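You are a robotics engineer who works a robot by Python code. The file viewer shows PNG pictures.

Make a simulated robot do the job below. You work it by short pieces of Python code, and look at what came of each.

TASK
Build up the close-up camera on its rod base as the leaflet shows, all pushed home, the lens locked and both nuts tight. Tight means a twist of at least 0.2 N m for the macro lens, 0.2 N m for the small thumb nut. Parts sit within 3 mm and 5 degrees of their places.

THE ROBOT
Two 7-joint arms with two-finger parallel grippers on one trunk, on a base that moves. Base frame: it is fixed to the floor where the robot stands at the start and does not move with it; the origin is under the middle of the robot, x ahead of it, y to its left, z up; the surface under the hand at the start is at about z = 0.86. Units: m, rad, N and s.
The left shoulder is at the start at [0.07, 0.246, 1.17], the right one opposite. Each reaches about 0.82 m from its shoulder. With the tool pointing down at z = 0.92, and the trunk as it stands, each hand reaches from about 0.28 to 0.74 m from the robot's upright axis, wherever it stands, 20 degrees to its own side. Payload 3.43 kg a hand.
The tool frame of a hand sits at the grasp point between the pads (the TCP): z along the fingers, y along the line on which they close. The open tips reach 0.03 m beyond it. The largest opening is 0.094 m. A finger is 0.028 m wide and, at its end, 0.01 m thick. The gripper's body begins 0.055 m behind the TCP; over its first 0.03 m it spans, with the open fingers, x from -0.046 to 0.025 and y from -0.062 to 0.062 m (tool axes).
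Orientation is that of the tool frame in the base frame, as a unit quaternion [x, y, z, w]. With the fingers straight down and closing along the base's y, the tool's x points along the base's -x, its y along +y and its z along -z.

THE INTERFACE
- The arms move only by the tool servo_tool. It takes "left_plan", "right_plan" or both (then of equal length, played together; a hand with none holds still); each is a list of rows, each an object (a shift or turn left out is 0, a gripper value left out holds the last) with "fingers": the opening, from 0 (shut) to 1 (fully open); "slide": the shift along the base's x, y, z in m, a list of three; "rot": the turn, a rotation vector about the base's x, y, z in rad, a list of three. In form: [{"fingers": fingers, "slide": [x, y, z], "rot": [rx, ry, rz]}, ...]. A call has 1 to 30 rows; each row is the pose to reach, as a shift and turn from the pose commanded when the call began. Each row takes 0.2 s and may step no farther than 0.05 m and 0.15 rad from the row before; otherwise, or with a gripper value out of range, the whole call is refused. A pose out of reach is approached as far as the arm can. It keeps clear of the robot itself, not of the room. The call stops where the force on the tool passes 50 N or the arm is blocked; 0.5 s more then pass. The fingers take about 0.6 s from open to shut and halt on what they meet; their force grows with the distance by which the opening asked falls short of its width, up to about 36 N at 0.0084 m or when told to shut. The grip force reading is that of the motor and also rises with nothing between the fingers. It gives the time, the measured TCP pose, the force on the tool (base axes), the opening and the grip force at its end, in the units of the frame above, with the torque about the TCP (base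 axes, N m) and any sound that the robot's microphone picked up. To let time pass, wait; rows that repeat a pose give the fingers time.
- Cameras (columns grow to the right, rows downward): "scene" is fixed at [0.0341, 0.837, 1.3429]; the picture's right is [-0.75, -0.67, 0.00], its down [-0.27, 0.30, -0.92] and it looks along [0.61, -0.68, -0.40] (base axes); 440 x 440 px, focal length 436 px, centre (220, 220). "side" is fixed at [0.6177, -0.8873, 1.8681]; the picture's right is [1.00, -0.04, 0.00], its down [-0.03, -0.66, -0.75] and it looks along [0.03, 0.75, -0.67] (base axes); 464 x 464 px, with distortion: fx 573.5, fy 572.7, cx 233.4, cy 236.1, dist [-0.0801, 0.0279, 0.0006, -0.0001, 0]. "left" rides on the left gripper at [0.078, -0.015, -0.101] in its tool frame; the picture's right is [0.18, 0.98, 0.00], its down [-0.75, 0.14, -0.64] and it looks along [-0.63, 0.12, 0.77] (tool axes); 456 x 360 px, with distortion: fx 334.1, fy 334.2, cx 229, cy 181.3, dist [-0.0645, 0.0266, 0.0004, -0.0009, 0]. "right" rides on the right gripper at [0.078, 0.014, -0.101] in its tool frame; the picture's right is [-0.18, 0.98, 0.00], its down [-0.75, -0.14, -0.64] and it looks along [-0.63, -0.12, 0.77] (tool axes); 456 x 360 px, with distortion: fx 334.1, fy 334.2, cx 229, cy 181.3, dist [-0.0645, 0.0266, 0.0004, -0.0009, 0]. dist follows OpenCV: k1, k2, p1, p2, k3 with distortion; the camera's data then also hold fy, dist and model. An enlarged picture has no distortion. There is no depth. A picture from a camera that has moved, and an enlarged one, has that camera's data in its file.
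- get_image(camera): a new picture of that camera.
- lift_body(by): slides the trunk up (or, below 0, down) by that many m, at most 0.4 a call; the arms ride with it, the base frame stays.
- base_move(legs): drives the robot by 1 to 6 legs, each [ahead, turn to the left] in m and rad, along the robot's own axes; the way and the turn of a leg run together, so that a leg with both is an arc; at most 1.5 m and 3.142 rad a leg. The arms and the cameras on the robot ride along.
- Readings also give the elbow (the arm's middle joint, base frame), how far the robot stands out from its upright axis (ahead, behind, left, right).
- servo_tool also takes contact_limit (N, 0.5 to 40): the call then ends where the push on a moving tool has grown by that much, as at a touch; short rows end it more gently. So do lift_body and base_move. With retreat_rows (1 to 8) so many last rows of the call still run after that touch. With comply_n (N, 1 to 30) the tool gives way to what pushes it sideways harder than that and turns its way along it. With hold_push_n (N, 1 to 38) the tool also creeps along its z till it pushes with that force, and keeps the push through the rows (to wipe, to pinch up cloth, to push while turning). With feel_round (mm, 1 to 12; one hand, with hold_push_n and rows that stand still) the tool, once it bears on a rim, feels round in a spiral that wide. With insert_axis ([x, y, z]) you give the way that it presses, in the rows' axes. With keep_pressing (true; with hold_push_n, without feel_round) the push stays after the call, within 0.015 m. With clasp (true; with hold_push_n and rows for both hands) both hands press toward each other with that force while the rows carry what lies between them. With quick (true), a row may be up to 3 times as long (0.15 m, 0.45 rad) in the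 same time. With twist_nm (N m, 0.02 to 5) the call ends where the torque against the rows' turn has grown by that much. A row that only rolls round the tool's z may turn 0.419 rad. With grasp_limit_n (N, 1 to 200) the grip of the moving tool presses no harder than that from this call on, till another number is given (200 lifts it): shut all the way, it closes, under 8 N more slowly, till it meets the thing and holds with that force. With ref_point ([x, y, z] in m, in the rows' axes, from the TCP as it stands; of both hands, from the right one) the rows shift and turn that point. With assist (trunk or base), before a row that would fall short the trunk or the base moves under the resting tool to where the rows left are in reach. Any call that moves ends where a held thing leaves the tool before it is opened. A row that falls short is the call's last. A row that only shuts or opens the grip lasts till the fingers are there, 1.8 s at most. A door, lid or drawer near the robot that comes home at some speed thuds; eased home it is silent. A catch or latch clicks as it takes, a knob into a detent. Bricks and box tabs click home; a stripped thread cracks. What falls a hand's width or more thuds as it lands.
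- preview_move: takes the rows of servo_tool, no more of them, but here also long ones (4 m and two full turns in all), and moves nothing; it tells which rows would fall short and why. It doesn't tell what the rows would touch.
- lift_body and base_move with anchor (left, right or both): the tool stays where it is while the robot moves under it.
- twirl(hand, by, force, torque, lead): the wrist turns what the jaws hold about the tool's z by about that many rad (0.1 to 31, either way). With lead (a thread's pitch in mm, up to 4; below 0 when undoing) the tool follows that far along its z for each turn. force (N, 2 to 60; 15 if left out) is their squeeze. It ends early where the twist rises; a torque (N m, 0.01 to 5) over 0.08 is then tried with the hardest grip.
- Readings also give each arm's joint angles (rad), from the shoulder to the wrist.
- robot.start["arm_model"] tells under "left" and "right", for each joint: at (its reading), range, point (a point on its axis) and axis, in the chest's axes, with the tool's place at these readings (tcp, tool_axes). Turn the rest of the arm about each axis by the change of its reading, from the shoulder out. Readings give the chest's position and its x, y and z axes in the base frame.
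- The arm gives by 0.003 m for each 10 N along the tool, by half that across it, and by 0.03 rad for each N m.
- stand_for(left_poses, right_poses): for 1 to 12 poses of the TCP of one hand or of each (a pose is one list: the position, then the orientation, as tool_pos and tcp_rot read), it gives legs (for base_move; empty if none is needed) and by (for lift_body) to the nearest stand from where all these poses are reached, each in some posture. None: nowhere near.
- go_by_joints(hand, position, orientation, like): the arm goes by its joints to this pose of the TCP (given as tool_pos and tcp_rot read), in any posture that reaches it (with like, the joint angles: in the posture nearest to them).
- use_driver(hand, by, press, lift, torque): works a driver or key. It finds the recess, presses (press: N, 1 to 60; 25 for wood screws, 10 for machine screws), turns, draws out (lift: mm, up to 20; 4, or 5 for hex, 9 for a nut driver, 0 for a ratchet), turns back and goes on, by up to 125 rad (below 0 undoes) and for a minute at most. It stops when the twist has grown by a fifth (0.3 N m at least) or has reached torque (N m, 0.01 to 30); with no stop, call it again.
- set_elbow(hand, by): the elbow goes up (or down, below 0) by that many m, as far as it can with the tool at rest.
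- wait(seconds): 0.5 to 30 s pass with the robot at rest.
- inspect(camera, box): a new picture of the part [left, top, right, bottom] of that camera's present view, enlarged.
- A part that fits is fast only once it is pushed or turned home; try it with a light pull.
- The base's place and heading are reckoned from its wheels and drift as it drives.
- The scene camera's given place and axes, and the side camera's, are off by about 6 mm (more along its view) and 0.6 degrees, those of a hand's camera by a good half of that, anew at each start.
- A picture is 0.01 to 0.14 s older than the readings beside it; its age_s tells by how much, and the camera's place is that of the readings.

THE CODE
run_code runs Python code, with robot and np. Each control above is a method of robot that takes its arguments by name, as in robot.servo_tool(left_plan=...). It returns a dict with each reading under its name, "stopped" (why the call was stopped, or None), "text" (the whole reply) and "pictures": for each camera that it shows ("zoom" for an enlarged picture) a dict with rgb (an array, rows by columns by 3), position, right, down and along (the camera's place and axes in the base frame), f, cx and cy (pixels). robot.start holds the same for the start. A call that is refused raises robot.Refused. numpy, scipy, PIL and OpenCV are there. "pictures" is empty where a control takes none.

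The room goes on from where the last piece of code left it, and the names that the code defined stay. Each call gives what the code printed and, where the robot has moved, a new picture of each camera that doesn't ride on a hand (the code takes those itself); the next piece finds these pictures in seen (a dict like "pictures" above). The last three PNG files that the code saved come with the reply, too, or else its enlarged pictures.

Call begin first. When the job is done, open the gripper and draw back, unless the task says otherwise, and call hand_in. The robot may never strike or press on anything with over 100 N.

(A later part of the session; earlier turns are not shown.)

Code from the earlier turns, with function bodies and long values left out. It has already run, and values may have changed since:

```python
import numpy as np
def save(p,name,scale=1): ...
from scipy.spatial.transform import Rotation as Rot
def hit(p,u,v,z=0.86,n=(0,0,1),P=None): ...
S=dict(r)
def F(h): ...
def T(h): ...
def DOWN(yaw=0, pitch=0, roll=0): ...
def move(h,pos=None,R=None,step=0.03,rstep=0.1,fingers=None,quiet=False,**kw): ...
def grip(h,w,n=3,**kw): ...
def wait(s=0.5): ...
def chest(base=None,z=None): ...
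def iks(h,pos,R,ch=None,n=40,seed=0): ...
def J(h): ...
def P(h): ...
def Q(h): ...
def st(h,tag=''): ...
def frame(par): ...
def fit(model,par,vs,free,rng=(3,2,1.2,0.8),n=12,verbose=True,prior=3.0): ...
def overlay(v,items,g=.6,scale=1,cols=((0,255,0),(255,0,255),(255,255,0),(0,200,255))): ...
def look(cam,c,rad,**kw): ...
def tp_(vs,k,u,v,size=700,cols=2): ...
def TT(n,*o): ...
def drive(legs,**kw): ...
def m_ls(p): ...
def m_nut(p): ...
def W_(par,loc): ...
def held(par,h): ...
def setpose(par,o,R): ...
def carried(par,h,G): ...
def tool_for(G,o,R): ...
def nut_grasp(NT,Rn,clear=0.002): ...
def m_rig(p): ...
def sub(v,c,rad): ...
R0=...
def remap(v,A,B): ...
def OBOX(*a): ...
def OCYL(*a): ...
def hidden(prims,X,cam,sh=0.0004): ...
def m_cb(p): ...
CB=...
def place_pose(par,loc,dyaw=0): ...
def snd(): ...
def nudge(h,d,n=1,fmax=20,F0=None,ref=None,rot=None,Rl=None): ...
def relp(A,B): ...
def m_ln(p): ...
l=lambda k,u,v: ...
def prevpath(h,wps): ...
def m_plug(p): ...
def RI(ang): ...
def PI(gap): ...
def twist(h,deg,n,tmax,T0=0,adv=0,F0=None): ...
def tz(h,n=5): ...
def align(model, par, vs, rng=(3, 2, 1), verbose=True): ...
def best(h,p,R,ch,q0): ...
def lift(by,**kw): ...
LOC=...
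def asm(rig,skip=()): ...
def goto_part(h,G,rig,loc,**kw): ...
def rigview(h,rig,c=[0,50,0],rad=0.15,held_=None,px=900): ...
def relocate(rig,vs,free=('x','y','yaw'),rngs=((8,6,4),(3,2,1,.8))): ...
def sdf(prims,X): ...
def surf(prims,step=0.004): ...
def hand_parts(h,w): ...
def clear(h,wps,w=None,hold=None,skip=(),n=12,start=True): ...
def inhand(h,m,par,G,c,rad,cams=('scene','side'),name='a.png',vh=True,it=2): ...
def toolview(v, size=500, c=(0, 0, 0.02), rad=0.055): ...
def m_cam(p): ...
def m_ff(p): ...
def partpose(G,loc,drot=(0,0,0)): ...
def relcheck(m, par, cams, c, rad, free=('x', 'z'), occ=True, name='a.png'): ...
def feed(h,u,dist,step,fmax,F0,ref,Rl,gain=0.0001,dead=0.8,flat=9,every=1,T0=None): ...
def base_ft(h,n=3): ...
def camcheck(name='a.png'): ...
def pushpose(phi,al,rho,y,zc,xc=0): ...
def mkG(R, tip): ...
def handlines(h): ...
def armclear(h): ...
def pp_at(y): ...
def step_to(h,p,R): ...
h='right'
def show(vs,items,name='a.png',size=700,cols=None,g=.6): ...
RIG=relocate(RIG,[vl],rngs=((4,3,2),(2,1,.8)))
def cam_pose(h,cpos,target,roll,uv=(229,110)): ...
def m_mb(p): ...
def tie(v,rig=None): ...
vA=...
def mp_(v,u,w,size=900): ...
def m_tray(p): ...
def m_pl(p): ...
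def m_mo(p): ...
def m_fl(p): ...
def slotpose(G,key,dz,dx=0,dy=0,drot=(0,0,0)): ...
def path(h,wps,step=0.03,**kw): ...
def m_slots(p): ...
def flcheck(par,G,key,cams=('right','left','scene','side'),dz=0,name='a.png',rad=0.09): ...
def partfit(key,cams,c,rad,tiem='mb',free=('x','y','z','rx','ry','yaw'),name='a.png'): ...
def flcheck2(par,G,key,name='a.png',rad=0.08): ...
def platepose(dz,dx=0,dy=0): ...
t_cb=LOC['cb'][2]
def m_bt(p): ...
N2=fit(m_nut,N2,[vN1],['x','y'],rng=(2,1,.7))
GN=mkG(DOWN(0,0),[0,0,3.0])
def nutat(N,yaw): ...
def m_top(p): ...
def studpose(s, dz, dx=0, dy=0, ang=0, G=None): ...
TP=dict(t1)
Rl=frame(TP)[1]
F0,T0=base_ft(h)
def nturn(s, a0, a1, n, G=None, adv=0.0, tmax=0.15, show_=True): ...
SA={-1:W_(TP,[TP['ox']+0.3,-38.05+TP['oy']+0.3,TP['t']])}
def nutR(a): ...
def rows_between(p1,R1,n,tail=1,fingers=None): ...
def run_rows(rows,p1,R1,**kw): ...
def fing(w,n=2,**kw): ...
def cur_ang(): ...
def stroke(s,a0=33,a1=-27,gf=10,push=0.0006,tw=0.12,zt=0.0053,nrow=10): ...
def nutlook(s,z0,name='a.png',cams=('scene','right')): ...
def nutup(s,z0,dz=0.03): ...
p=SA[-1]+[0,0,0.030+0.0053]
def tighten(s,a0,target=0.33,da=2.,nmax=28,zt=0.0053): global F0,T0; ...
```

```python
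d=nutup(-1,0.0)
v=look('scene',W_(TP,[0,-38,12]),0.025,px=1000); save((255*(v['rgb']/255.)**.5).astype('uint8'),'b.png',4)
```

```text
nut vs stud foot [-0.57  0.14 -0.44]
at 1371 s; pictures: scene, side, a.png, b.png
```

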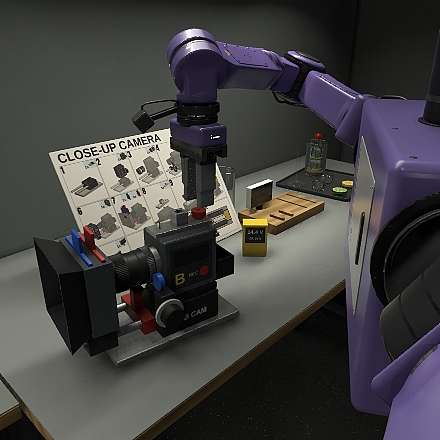

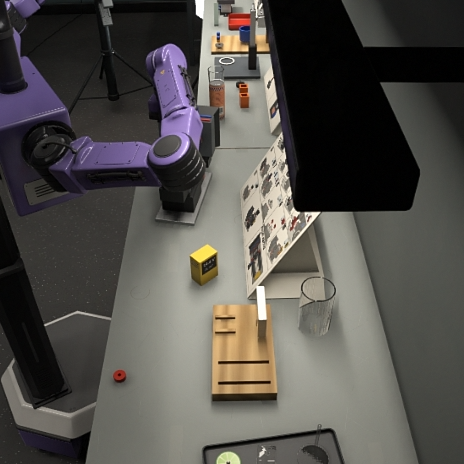

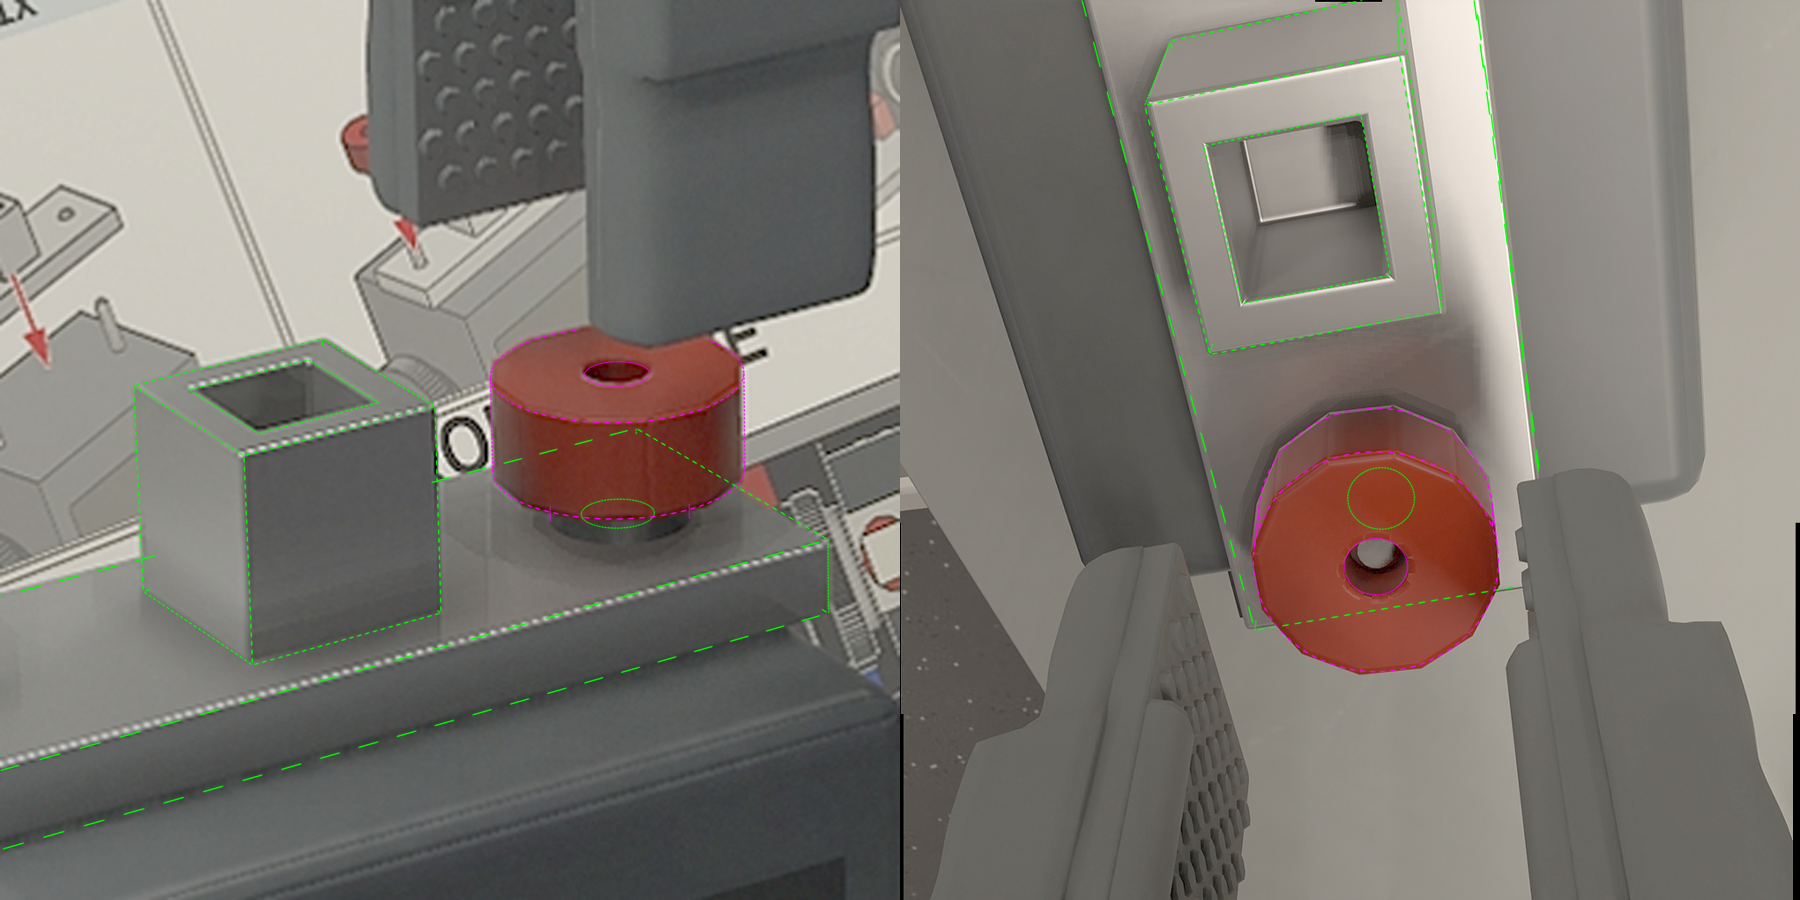

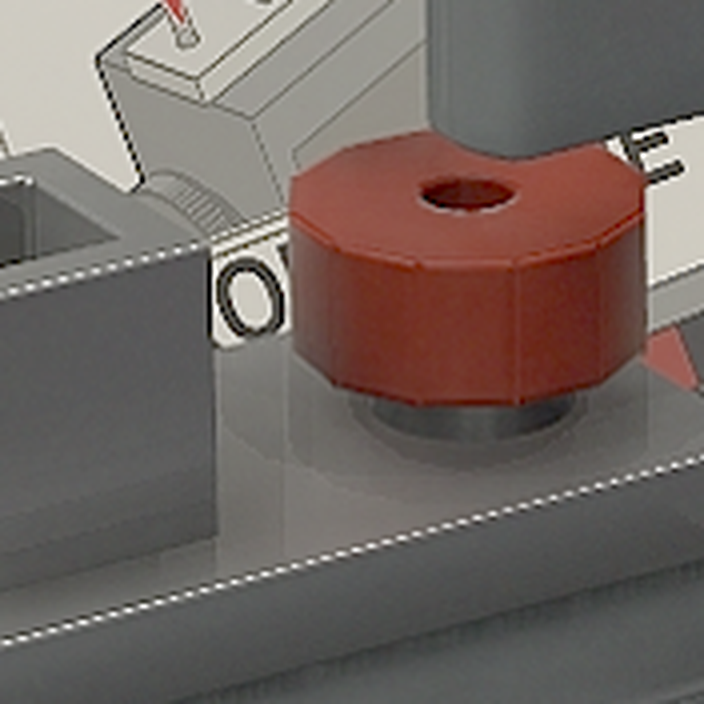

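```python
SA[-1]=SA[-1]+Rl.apply([-0.0002,0,0])
def tighten(s,a0,a1=-27,target=0.32,da=3.,zt=0.0053,every=2):
    global F0,T0
    fing(0.030,2); p=SA[s]+[0,0,0.030+zt]; run_rows(rows_between(p,nutR(a0),6,2),p,nutR(a0)); F0,T0=base_ft(h,4)
    fing(0.0,4,grasp_limit_n=200); f,t=base_ft(h,2); print('grip',S[h+'_opening'],S[h+'_grasp_force'],Rl.inv().apply(f-F0).round(1),(t-T0).round(3))
    a=a0; tz_=0; log=[]; done=False
    while a>a1+1e-6:
        a=max(a1,a-(da if tz_<0.16 else da/2 if tz_<0.25 else 1.0))
        R1=nutR(a); r=run_rows(rows_between(p,R1,1,4),p,R1); f=F(h)-F0; t=T(h)-T0; tz_=t[2]
        log.append('%.0f:%.2f'%(a,tz_))
        if r['stopped'] or snd(): print(r['stopped'],snd()); done=True; break
        if np.linalg.norm(f)>10: print('force',f); done=True; break
        if tz_>target:
            f_,t_=base_ft(h,3)
            if (t_-T0)[2]>target-0.04: done=True; break
    f,t=base_ft(h,4); print(' '.join(log)); print('held torque',(t-T0).round(3),'F',Rl.inv().apply(f-F0).round(1),'op',S[h+'_opening'],'meas ang %.1f'%cur_ang()); return done
p=SA[-1]+[0,0,0.030+0.0053]; move(h,p,nutR(0),step=0.005,quiet=True,contact_limit=3)
for k in range(2):
    if tighten(-1,18): break
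```

```text
grip 0.023 35.6 [ 0.1 -0.4  0.4] [ 0.005  0.    -0.018]
15:0.14 12:0.10 9:0.10 6:0.15 3:0.13 0:0.09 -3:0.13 -6:0.11 -9:0.11 -12:0.13 -15:0.14 -18:0.18 -20:0.22 -21:0.12 -24:0.15 -27:0.22
held torque [0.025 0.03  0.11 ] F [-2.4  1.  -0. ] op 0.0231 meas ang -26.7
grip 0.0231 35.8 [ 0.2 -0.5  0.3] [ 0.01   0.002 -0.002]
15:0.21 14:0.16 10:0.15 8:0.24 6:0.22 4:0.14 2:0.18 0:0.19 -2:0.20 -3:0.25 -4:0.22 -6:0.20 -8:0.24 -9:0.21 -10:0.25 -12:0.17 -14:0.23 -15:0.21 -16:0.24 -18:0.23 -20:0.21 -21:0.21 -22:0.24 -24:0.22 -26:0.25 -27:0.22
held torque [ 0.013 -0.005  0.108] F [-2.2  0.9 -0.3] op 0.0235 meas ang -26.6
at 1436 s; pictures: scene, side
```

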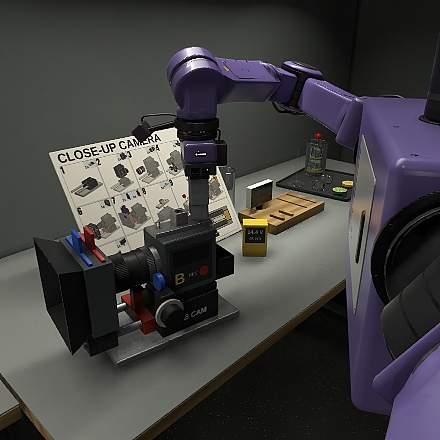

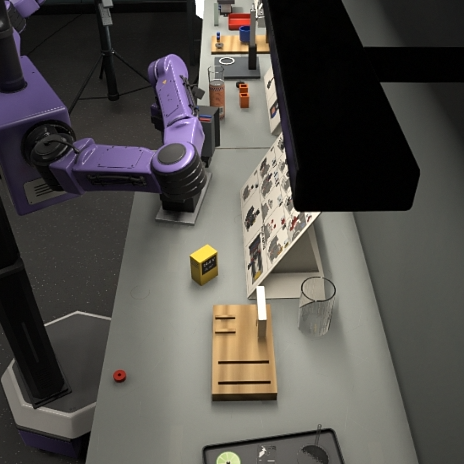

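```python
def probe(s,a0,da,tw,zt=0.0053,n=25):
    global F0,T0
    fing(0.030,2); p=SA[s]+[0,0,0.030+zt]; run_rows(rows_between(p,nutR(a0),6,2),p,nutR(a0)); F0,T0=base_ft(h,3)
    fing(0.0,4,grasp_limit_n=200); f,t=base_ft(h,2); a_=cur_ang(); print('grip',S[h+'_opening'],S[h+'_grasp_force'],Rl.inv().apply(f-F0).round(1),(t-T0).round(3))
    R1=nutR(a0-da); r=run_rows(rows_between(p,R1,n,0),p,R1,twist_nm=tw)
    print('turned %.1f'%(a_-cur_ang()),'Tz %.2f'%(T(h)-T0)[2],'F',Rl.inv().apply(F(h)-F0).round(1),'op',S[h+'_opening'],r['stopped'],snd()); return bool(r['stopped']),cur_ang()
s_,a_=probe(-1,18,25,0.33)
```

```text
grip 0.0234 36.2 [-1.5 -1.6  0.2] [-0.005  0.058  0.118]
turned 0.7 Tz 0.03 F [-0.9 -1.   0.4] op 0.0234 stopped in row 4 (right hand): the torque grew by the amount asked; the commanded pose is now the measured one ['stopped in row 4 (right hand): the torque grew by the amount asked; the commanded pose is now the measured one']
at 1443 s; pictures: scene, side
```

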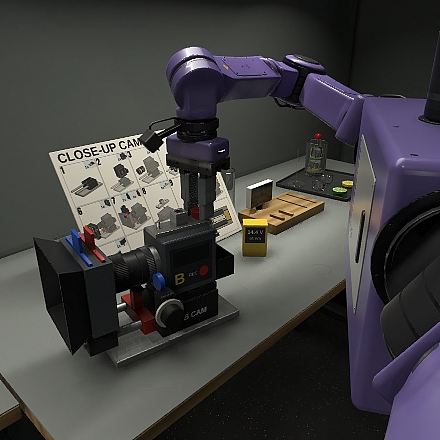

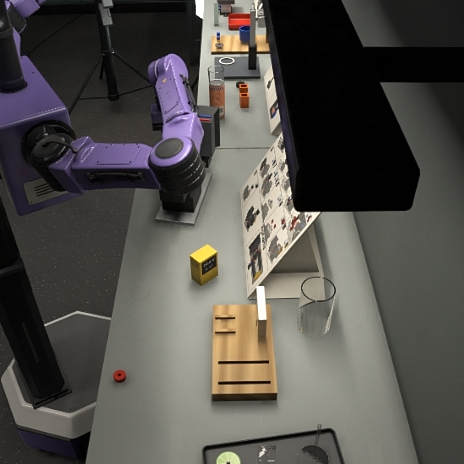

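```python
s_,a_=probe(-1,18.5,12,0.42,n=24)
f,t=base_ft(h,2); print((t-T0).round(3))
```

```text
grip 0.0229 35.7 [-1.6 -1.6  0.3] [-0.012  0.038  0.012]
turned 3.3 Tz -0.08 F [0.8 0.1 0.3] op 0.0229 stopped in row 9 (right hand): the torque grew by the amount asked; the commanded pose is now the measured one ['stopped in row 9 (right hand): the torque grew by the amount asked; the commanded pose is now the measured one']
[-0.017  0.033  0.012]
at 1454 s; pictures: scene, side
```

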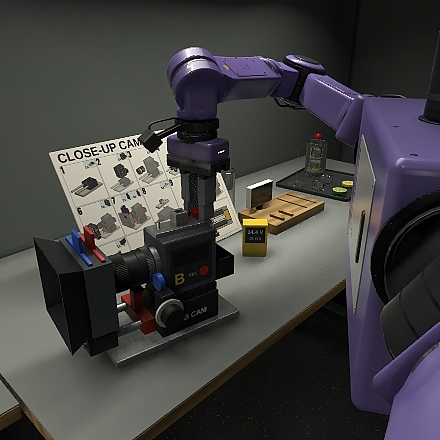

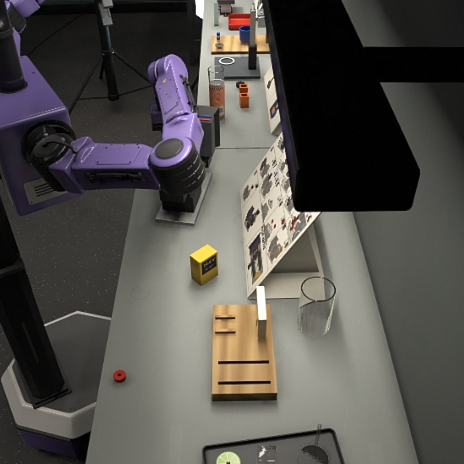

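```python
def tinysteps(n,da=0.35,tmax=0.40):
    log=[]
    for i in range(n):
        R1=Rot.from_euler('z',-da,degrees=True)*Q(h); r=run_rows(rows_between(P(h),R1,1,1),P(h),R1); t=(T(h)-T0)[2]; log.append('%.1f:%.2f'%(cur_ang(),t))
        if r['stopped'] or snd() or t>tmax: print(r['stopped'],snd()); break
    print(' '.join(log)); l=[]
    for i in range(4): wait(.5); l.append(round((T(h)-T0)[2],2))
    print('rest',l,'op',S[h+'_opening'])
tinysteps(16)
```

```text
15.5:0.04 15.4:0.22 15.1:0.36 14.7:0.20 14.5:0.35 14.1:0.22 13.7:0.32 13.3:0.22 13.0:0.30 12.8:0.19 12.4:0.28 11.9:0.35 11.6:0.22 11.3:0.38 11.0:0.20 10.6:0.31
rest [np.float64(0.17), np.float64(0.15), np.float64(0.16), np.float64(0.11)] op 0.0229
at 1464 s; pictures: scene, side
```

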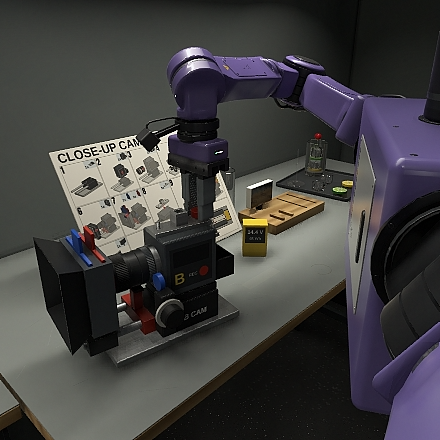

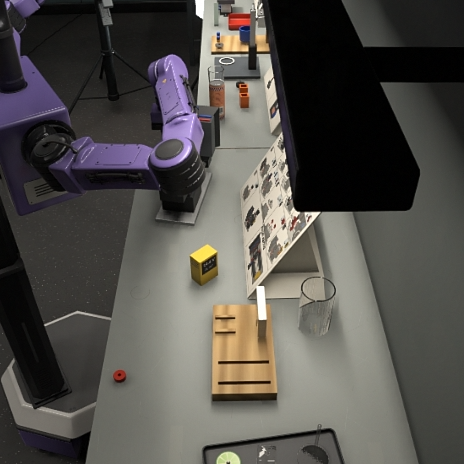

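```python
def steps(a1,da=1.5,tmax=0.45):
    a=cur_ang(); log=[]; p=P(h).copy()
    while a>a1+1e-6:
        a=max(a1,a-da); R1=nutR(a); r=run_rows(rows_between(p,R1,1,3),p,R1); t=(T(h)-T0)[2]; log.append('%.0f:%.2f'%(a,t))
        if r['stopped'] or snd() or t>tmax: print('halt',r['stopped'],snd()); break
    print(' '.join(log),'op',S[h+'_opening'])
steps(-20); tinysteps(8,tmax=0.55)
```

```text
9:0.28 7:0.38 6:0.35 4:0.33 3:0.29 1:0.29 -0:0.27 -2:0.32 -3:0.31 -5:0.26 -6:0.33 -8:0.44 -9:0.36 -11:0.39 -12:0.35 -14:0.29 -15:0.29 -17:0.27 -18:0.29 -20:0.28 -20:0.24 op 0.0249
-19.9:0.23 -20.0:0.22 -20.6:0.24 -20.7:0.21 -21.2:0.20 -21.5:0.16 -21.7:0.21 -22.3:0.22
rest [np.float64(0.2), np.float64(0.16), np.float64(0.19), np.float64(0.17)] op 0.0249
at 1489 s; pictures: scene, side
```

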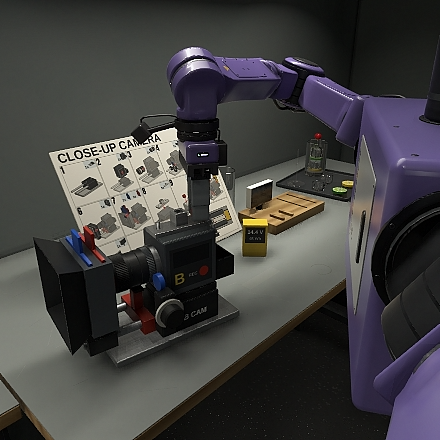

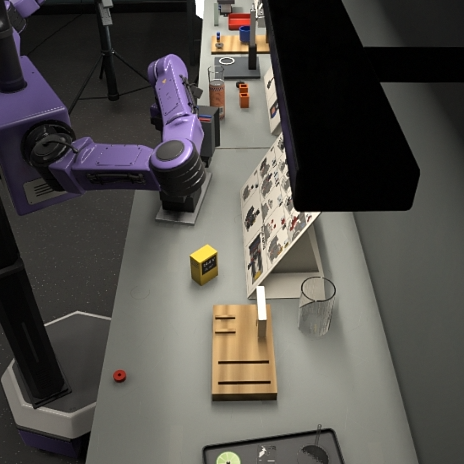

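```python
fing(0.031,3); d=nutup(-1,-0.4,dz=0.035)
LOC['n1']=(m_nut,dict(N2,rx=0,ry=0),t_cb+np.array([0,-CB['s2'],CB['h']+7.3]),Rot.identity())
v=look(h,W_(TP,[0,-10,0]),0.09,px=1100); v['occ']=asm(RIG,skip=('pl','cb'))
t1=fit(m_top,TP,[v],['x','y','yaw'],rng=(2,1,.7),prior=2); print('plate',relp(TP,t1),relp(RIG,t1))
def bodycheck(cams=('left','scene'),name='b.png'):
    vs=[]
    for cm in cams:
        v=look(cm,W_(RIG,[0,0,60]),0.17,px=1100)
        if cm in('scene','side'): v=remap(v,R0,RIG)
        v['occ']=asm(RIG); vs.append(tie(v))
    c0=setpose({'ll':78.7},*place_pose(RIG,t_cb))
    for v in vs: v['occ']=asm(RIG,skip=('cb','ln'))+[(m_rig,RIG)]
    c1=fit(m_cam,c0,vs,['x','y','z','yaw'],rng=(3,2,1,.7),prior=2); print('body in rig',relp(RIG,c1),'lens front',(frame(RIG)[1].inv().apply(W_(c1,[0,88,64.4])-frame(RIG)[0])*1e3).round(2))
    show(vs,[(m_cam,c1),(m_rig,RIG)],name,950,g=.5); return c1
cc=bodycheck(('left','scene','side'))
```

```text
nut vs stud foot [-0.67  0.16 -0.41]
{'x': 533.35, 'y': 397.57, 'yaw': -13.98} [(175, 0.08)]
plate (array([-0.2 , -0.13,  0.  ]), array([ 0. ,  0. , -1.8])) (array([ -0.26, -49.37, 134.21]), array([ 0.  ,  0.  , -1.76]))
tie [-0.58  0.42  0.73]
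tie [-0.21  0.3   0.38]
tie [ 0.75 -3.35  2.63]
{'x': 545.15, 'y': 446.04, 'z': 929.48, 'yaw': -13.28} [(217, 0.12), (327, 0.16), (160, 0.17)]
body in rig (array([ 1.01,  0.49, 19.81]), array([ 0.  ,  0.  , -1.06])) lens front [ 2.64 88.48 84.21]
at 1494 s; pictures: scene, side, a.png, b.png
```

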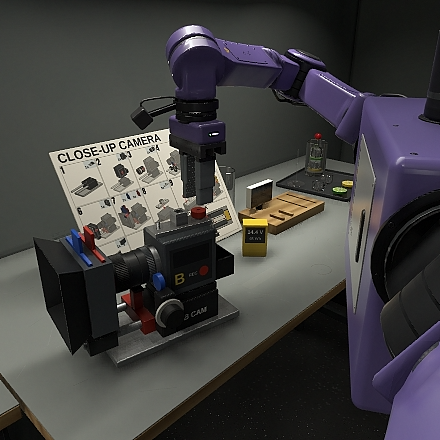

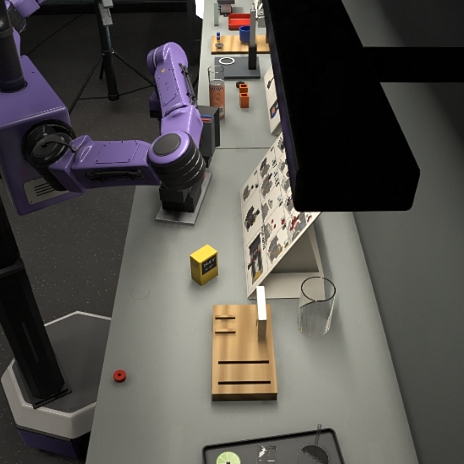

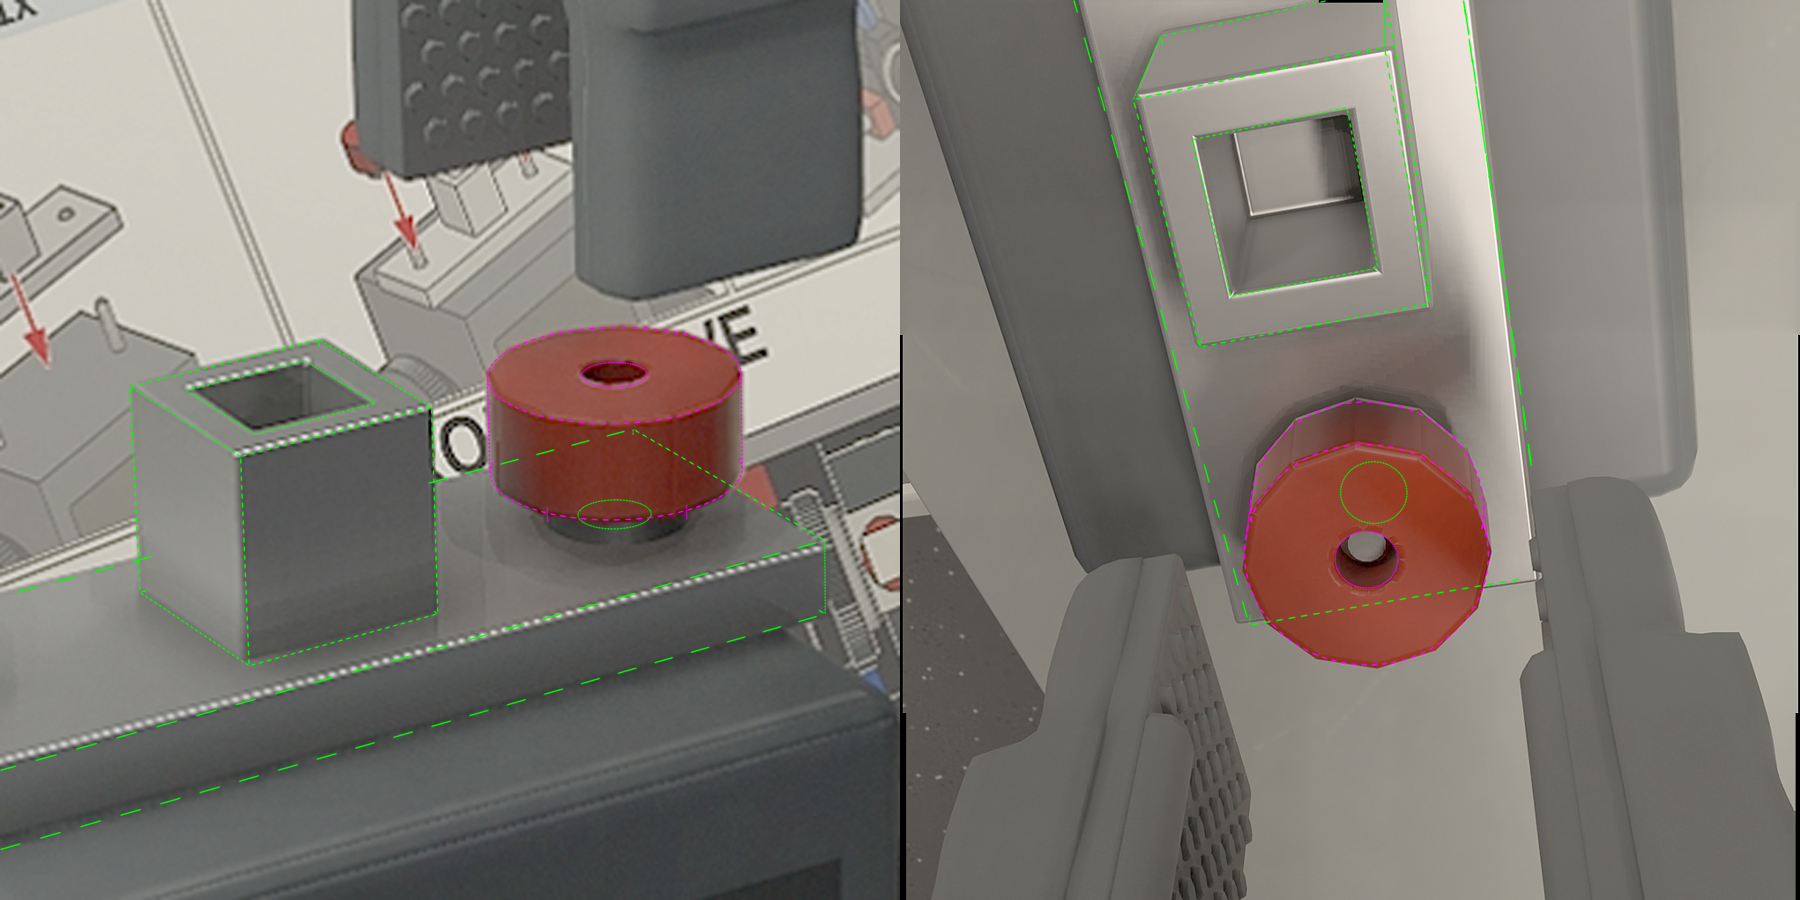

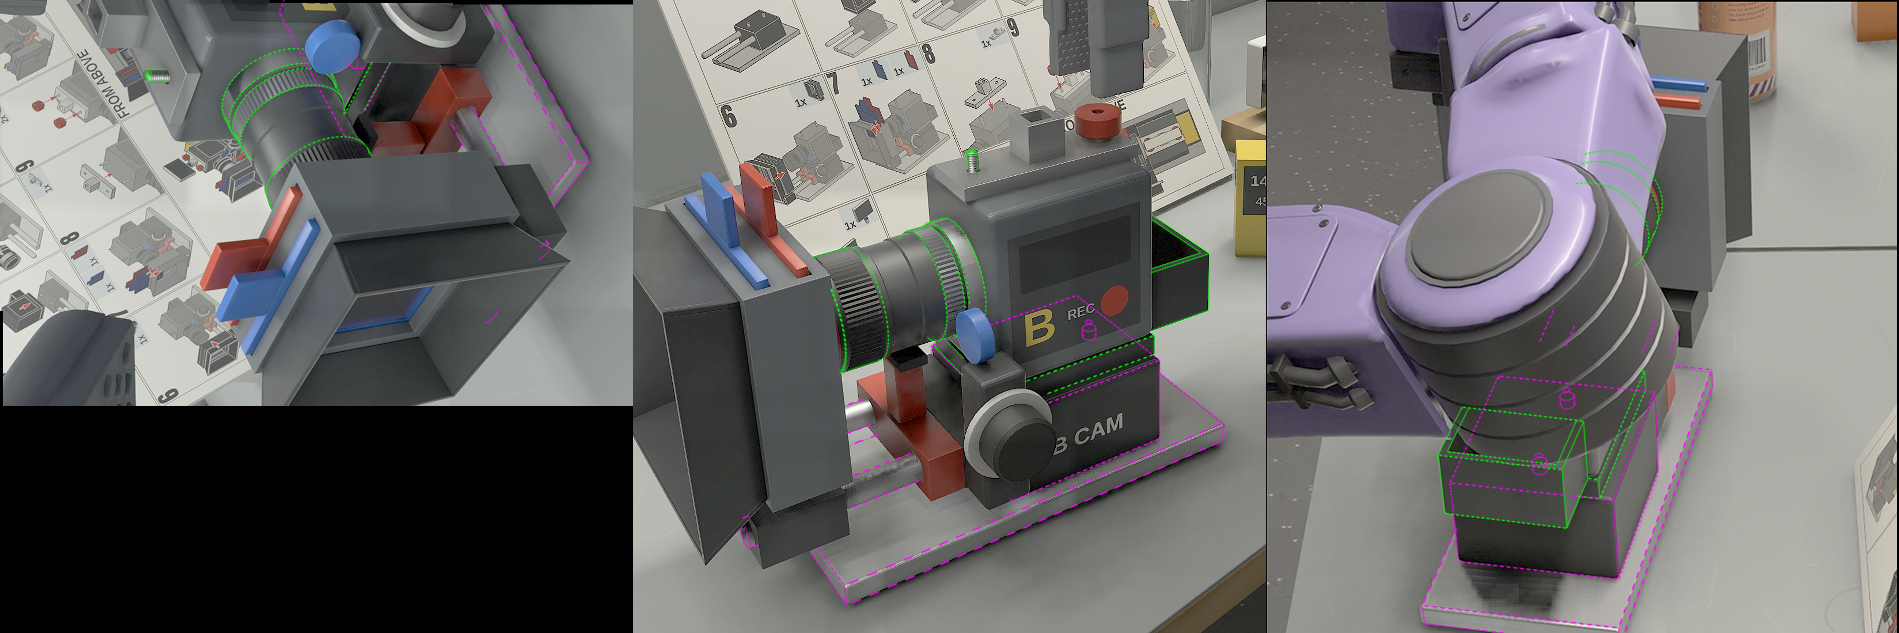

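```python
c=hit(vA,788,653,z=0.8758); print('nut1 from tray view',c); N1=dict(N2,x=c[0]*1e3,y=c[1]*1e3)
vA['occ']=[]; N1=fit(m_nut,N1,[vA],['x','y'],rng=(2,1,.7))
b=S['robot x, y, heading']; print(b,S['chest position'])
for hd in (0.508,0.4,0.3,0.2):
    for cz in (1.17,1.22):
        out=[]
        for yaw in(-60,-100,-140,-180,-220):
            s=iks('right',[c[0],c[1],0.893],DOWN(yaw,0),chest((b[0],b[1],hd),cz),n=8); out.append('%.2f'%s[0][0] if s else ' -- ')
        print(hd,cz,out)
wps=[(np.array([0.55,0.25,1.12]),Q(h)),(np.array([0.5,-0.05,1.05]),DOWN(-140,0)),(np.array([c[0],c[1],1.0]),DOWN(-140,0)),(np.array([c[0],c[1],0.893]),DOWN(-140,0))]
r=prevpath(h,wps)
```

```text
nut1 from tray view [ 0.4235 -0.182   0.8758]
{'x': 422.99, 'y': -182.47} [(123, 0.01)]
[0.1193, 0.326, 0.508] [0.119, 0.3248, 1.1878]
0.508 1.17 ['0.40', '0.40', '0.03', '0.40', '0.33']
0.508 1.22 ['0.46', '0.46', '0.03', '0.46', '0.34']
0.4 1.17 ['0.36', '0.36', '0.03', '0.36', '0.36']
0.4 1.22 ['0.42', '0.42', '0.03', '0.42', '0.37']
0.3 1.17 ['0.35', '0.35', '0.03', '0.35', '0.35']
0.3 1.22 ['0.41', '0.41', '0.08', '0.41', '0.41']
0.2 1.17 ['0.35', '0.35', '0.22', '0.35', '0.35']
0.2 1.22 ['0.41', '0.41', '0.24', '0.41', '0.41']
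right right hand would fall short: row 2, 3, 4 (row 2: joint 4 at its end (1 is at the shoulder); short by 0.19 m and 0.401 rad; another posture of the arm reaches the last pose; with assist the robot looks for a place from which the rows are in reach)
at 1494 s; pictures: scene, side
```

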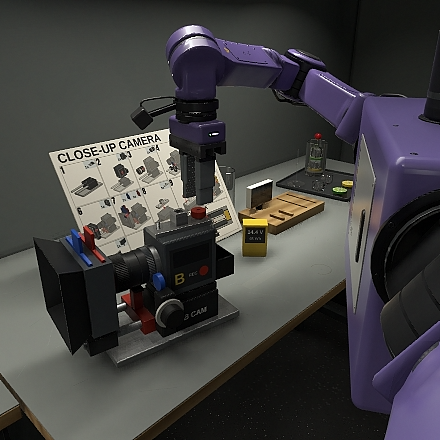

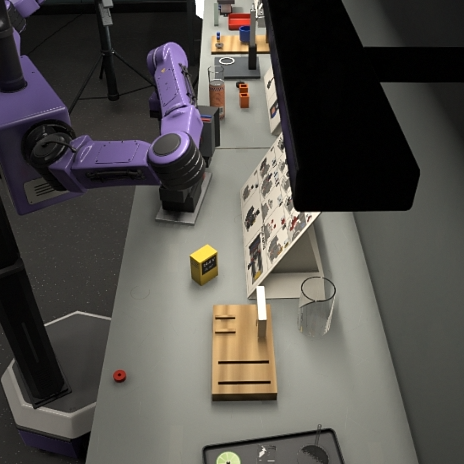

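```python
for yaw in (-180,-200,-220,-250):
    s=iks('right',[c[0],c[1],0.893],DOWN(yaw,0),chest((b[0],b[1],0.508),1.24),n=12); print(yaw,[(round(t[0],2),t[1].round(2),t[2].round(2)) for t in s[:2]])
print(S['trunk travel left (down, up)'])
for yaw in (-200,-230):
    wps=[(np.array([0.58,0.25,1.12]),Q(h)),(np.array([0.62,0.0,1.08]),DOWN(-170,0)),(np.array([0.56,-0.2,1.02]),DOWN(yaw,0)),(np.array([0.48,-0.2,0.97]),DOWN(yaw,0)),(np.array([c[0],c[1],0.95]),DOWN(yaw,0)),(np.array([c[0],c[1],0.893]),DOWN(yaw,0))]
    r=prevpath(h,wps)
```

```text
-180 [(np.float64(0.49), array([ 2.37,  0.87, -1.36,  2.02, -1.95,  0.71, -2.41]), array([ 0.52, -0.01,  1.35])), (np.float64(0.49), array([ 2.22,  0.85, -1.29,  2.02,  1.67, -0.82,  1.11]), array([0.54, 0.01, 1.34]))]
-200 [(np.float64(0.49), array([ 2.39,  0.88, -1.37,  2.02, -1.96,  0.7 , -2.05]), array([ 0.52, -0.01,  1.35])), (np.float64(0.49), array([ 2.35,  0.87, -1.35,  2.02,  1.57, -0.73,  1.45]), array([ 0.52, -0.01,  1.35]))]
-220 [(np.float64(0.49), array([ 2.29,  0.86, -1.32,  2.02, -1.92,  0.76, -1.74]), array([ 0.53, -0.  ,  1.34])), (np.float64(0.45), array([ 2.51,  0.89, -1.42,  2.02,  1.44, -0.62,  1.81]), array([ 0.5 , -0.02,  1.37]))]
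-250 [(np.float64(0.49), array([ 1.62,  0.67, -1.1 ,  2.02, -1.74,  1.31, -1.37]), array([0.58, 0.07, 1.24])), (np.float64(0.49), array([ 2.46,  0.88, -1.4 ,  2.02, -2.  ,  0.65, -1.15]), array([ 0.51, -0.02,  1.36]))]
[-0.766, 0.074]
right right hand would fall short: row 4, 5, 6 (row 4: joint 2 at its end (1 is at the shoulder); short by 0.047 m and 0.0 rad; another posture of the arm reaches the last pose; with assist the robot looks for a place from which the rows are in reach)
right right hand would fall short: row 4, 5, 6 (row 4: joint 2 at its end (1 is at the shoulder); short by 0.047 m and 0.0 rad; another posture of the arm reaches the last pose; with assist the robot looks for a place from which the rows are in reach)
at 1494 s; pictures: scene, side
```

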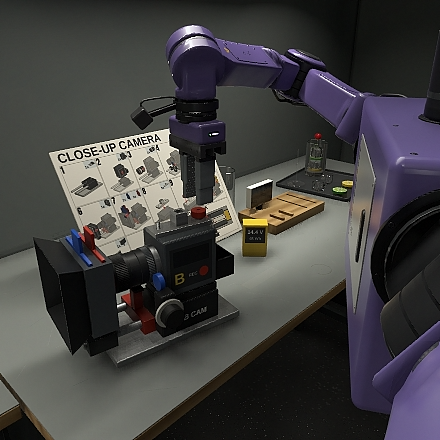

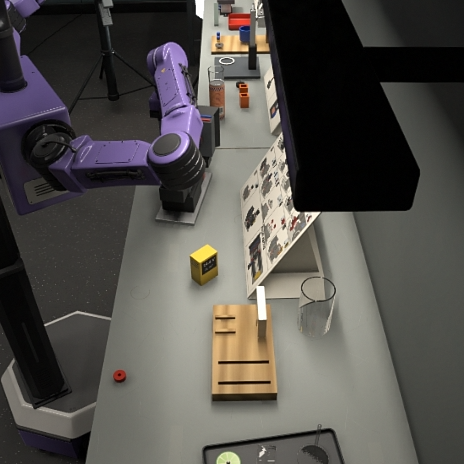

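```python
wps=[(P(h)+[0,0,0.02],Q(h)),(np.array([0.60,0.27,1.13]),Q(h)),(np.array([0.64,0.12,1.10]),DOWN(-150,0))]
c=clear(h,wps); r=prevpath(h,wps); ok=path(h,wps,0.03)
if ok:
    lift(0.04); drive([[0,-0.48]]); wait(); st(h); print(J(h))
    c=np.array([0.423,-0.1825])
    for yaw in(-180,):
        wps=[(np.array([0.46,-0.17,1.05]),DOWN(yaw,0)),(np.array([c[0],c[1],0.95]),DOWN(yaw,0)),(np.array([c[0],c[1],0.893]),DOWN(yaw,0))]
        r=prevpath(h,wps)
```

```text
clear: [('fing/pl', 18.6), ('fing/n1', 19.0), ('fing/cb', 27.6), ('palm/pl', 97.5), ('palm/n1', 103.8), ('fing/ln', 104.7)]
right every row is in reach
chest [0.1201, 0.3251, 1.222] [-0.806, 0.034] None []
base [0.1166, 0.3237, 0.037] chest [0.1198, 0.3255, 1.222] stop None
 right p [ 0.4908 -0.093   1.1408] z [ 0.002 -0.001 -1.   ] y [ 0.056 -0.998  0.001] F [ 0.4  -0.19  0.16] T [-0.01  0.    0.02] op 0.0307 g 0.1 elb [ 0.2  -0.21  1.21] stop None
[ 2.11   1.726  1.405  2.129  0.726  2.489 -0.564]
right every row is in reach
at 1504 s; pictures: scene, side
```

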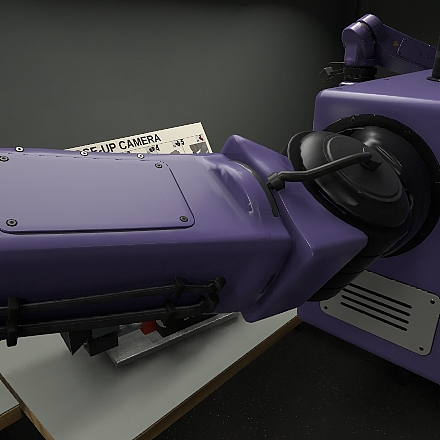

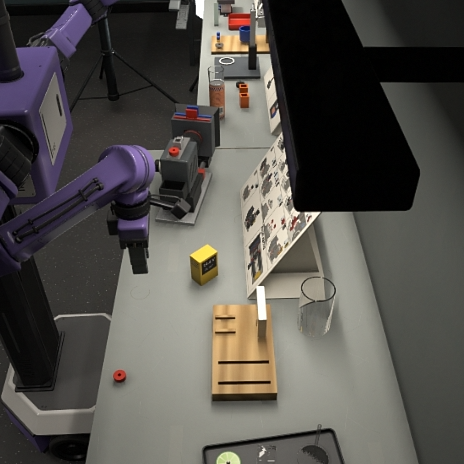

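```python
path(h,[(np.array([0.45,-0.17,1.03]),DOWN(-180,0)),(np.array([0.428,-0.1825,0.97]),DOWN(-180,0))],0.025,fingers=0.42)
v=look(h,[0.423,-0.1825,0.875],0.05,px=900); v['occ']=[]
rgb=v['rgb'].astype(int); m=(rgb[...,0]>1.6*rgb[...,1])&(rgb[...,0]>70); ys,xs=np.nonzero(m); cxy=hit(v,xs.mean(),ys.mean(),z=0.8715); print(cxy,m.sum())
N1=dict(N2,x=cxy[0]*1e3,y=cxy[1]*1e3,z=859.8,rx=0,ry=0); N1=fit(m_nut,N1,[v],['x','y'],rng=(3,2,1,.7))
pg,Rg=nutat(N1,-180); path(h,[(pg+[0,0,0.03],Rg)],0.015)
v2=look(h,W_(N1,[0,0,10]),0.04,px=900); v2['occ']=[]; n1=fit(m_nut,N1,[v2],['x','y'],rng=(2,1,.7))
show([v,v2],[(m_nut,n1)],'a.png',800)
```

```text
[ 0.4273 -0.1785  0.8715] 41936
{'x': 427.2, 'y': -179.0} [(115, 0.07)]
{'x': 427.1, 'y': -179.02} [(115, 0.09)]
at 1510 s; pictures: scene, side, a.png
```

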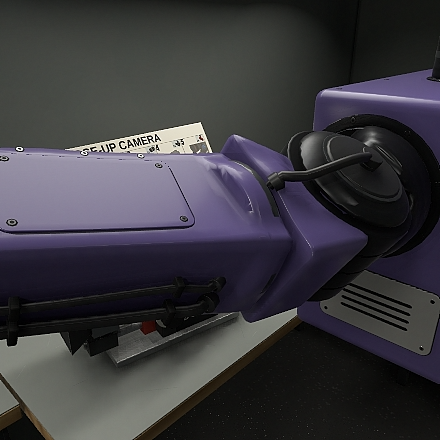

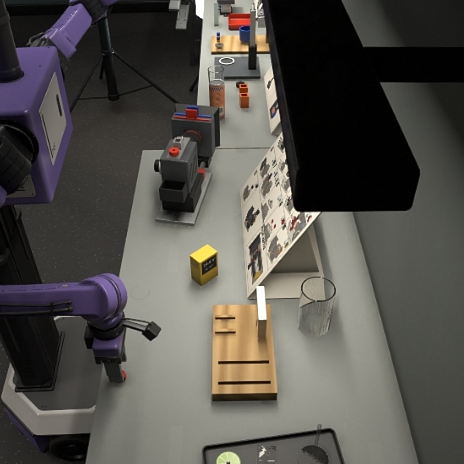

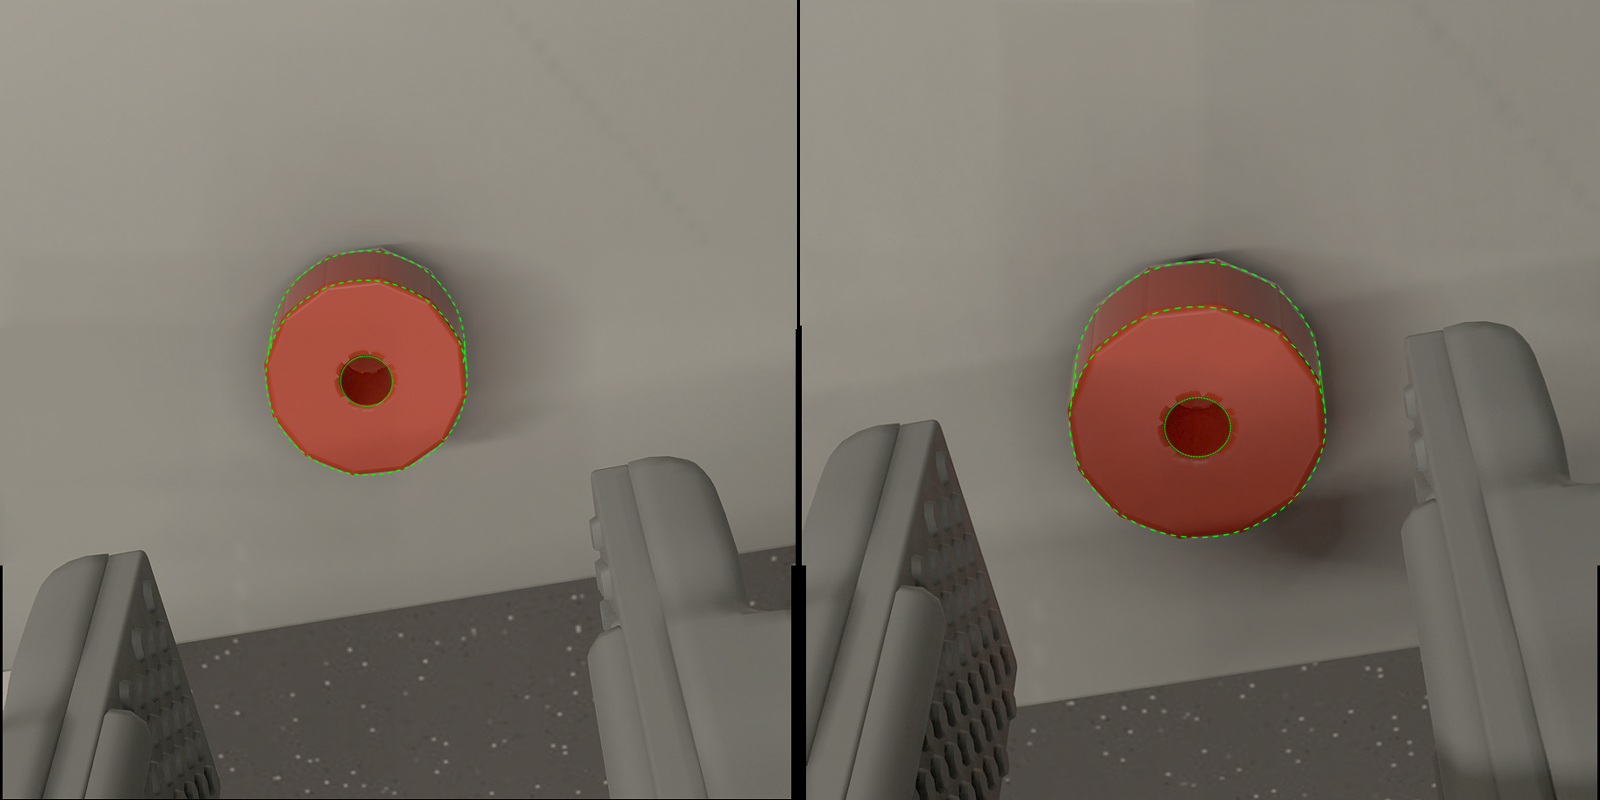

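```python
N1.update(x=n1['x'],y=n1['y']); pg,Rg=nutat(N1,-180)
move(h,pg+[0,0,0.012],Rg,step=0.008,quiet=True,fingers=0.35); move(h,pg,Rg,step=0.004,quiet=True,contact_limit=4); F0,T0=base_ft(h,2)
grip(h,0.029,3); grip(h,0.0,5,grasp_limit_n=20); wait(); print(F(h)-F0,T(h)-T0)
move(h,P(h)+[0,0,0.06],step=0.015,quiet=True); wait(); st(h)
pf=carried(N1,h,GN); v=look(h,W_(pf,[0,0,10]),0.035,px=900); v['occ']=[]
p=fit(m_nut,pf,[v],['x','y'],rng=(2,1,.7),prior=1.); print(relp(pf,p)); GNh=held(p,h)
v2=remap(look('side',W_(pf,[0,0,10]),0.04,px=900),R0,RIG)
show([v,v2],[(m_nut,p)],'a.png',800)
```

```text
grip right p [ 0.4274 -0.1791  0.8931] z [ 0.001 -0.    -1.   ] y [-0. -1.  0.] F [-0.37 -0.09  0.03] T [ 0.02 -0.01 -0.01] op 0.029 g 0.0 elb [ 0.1  -0.18  1.13] stop None
grip right p [ 0.4274 -0.1791  0.8931] z [ 0.001 -0.    -1.   ] y [-0. -1.  0.] F [-0.14 -0.51  0.13] T [-0.01 -0.01  0.04] op 0.0247 g 17.6 elb [ 0.1  -0.17  1.13] stop None
[-0.085  0.565 -0.13 ] [-0.005  0.01  -0.025]
 right p [ 0.4276 -0.179   0.9525] z [ 0.001 -0.002 -1.   ] y [-0.001 -1.     0.002] F [ 0.24 -0.31 -0.03] T [-0.02 -0.02  0.02] op 0.0247 g 17.1 elb [ 0.09 -0.18  1.15] stop None
{'x': 427.59, 'y': -179.13} [(73, 0.08)]
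(array([ 0.07,  0.08, -0.  ]), array([0., 0., 0.]))
at 1518 s; pictures: scene, side, a.png
```

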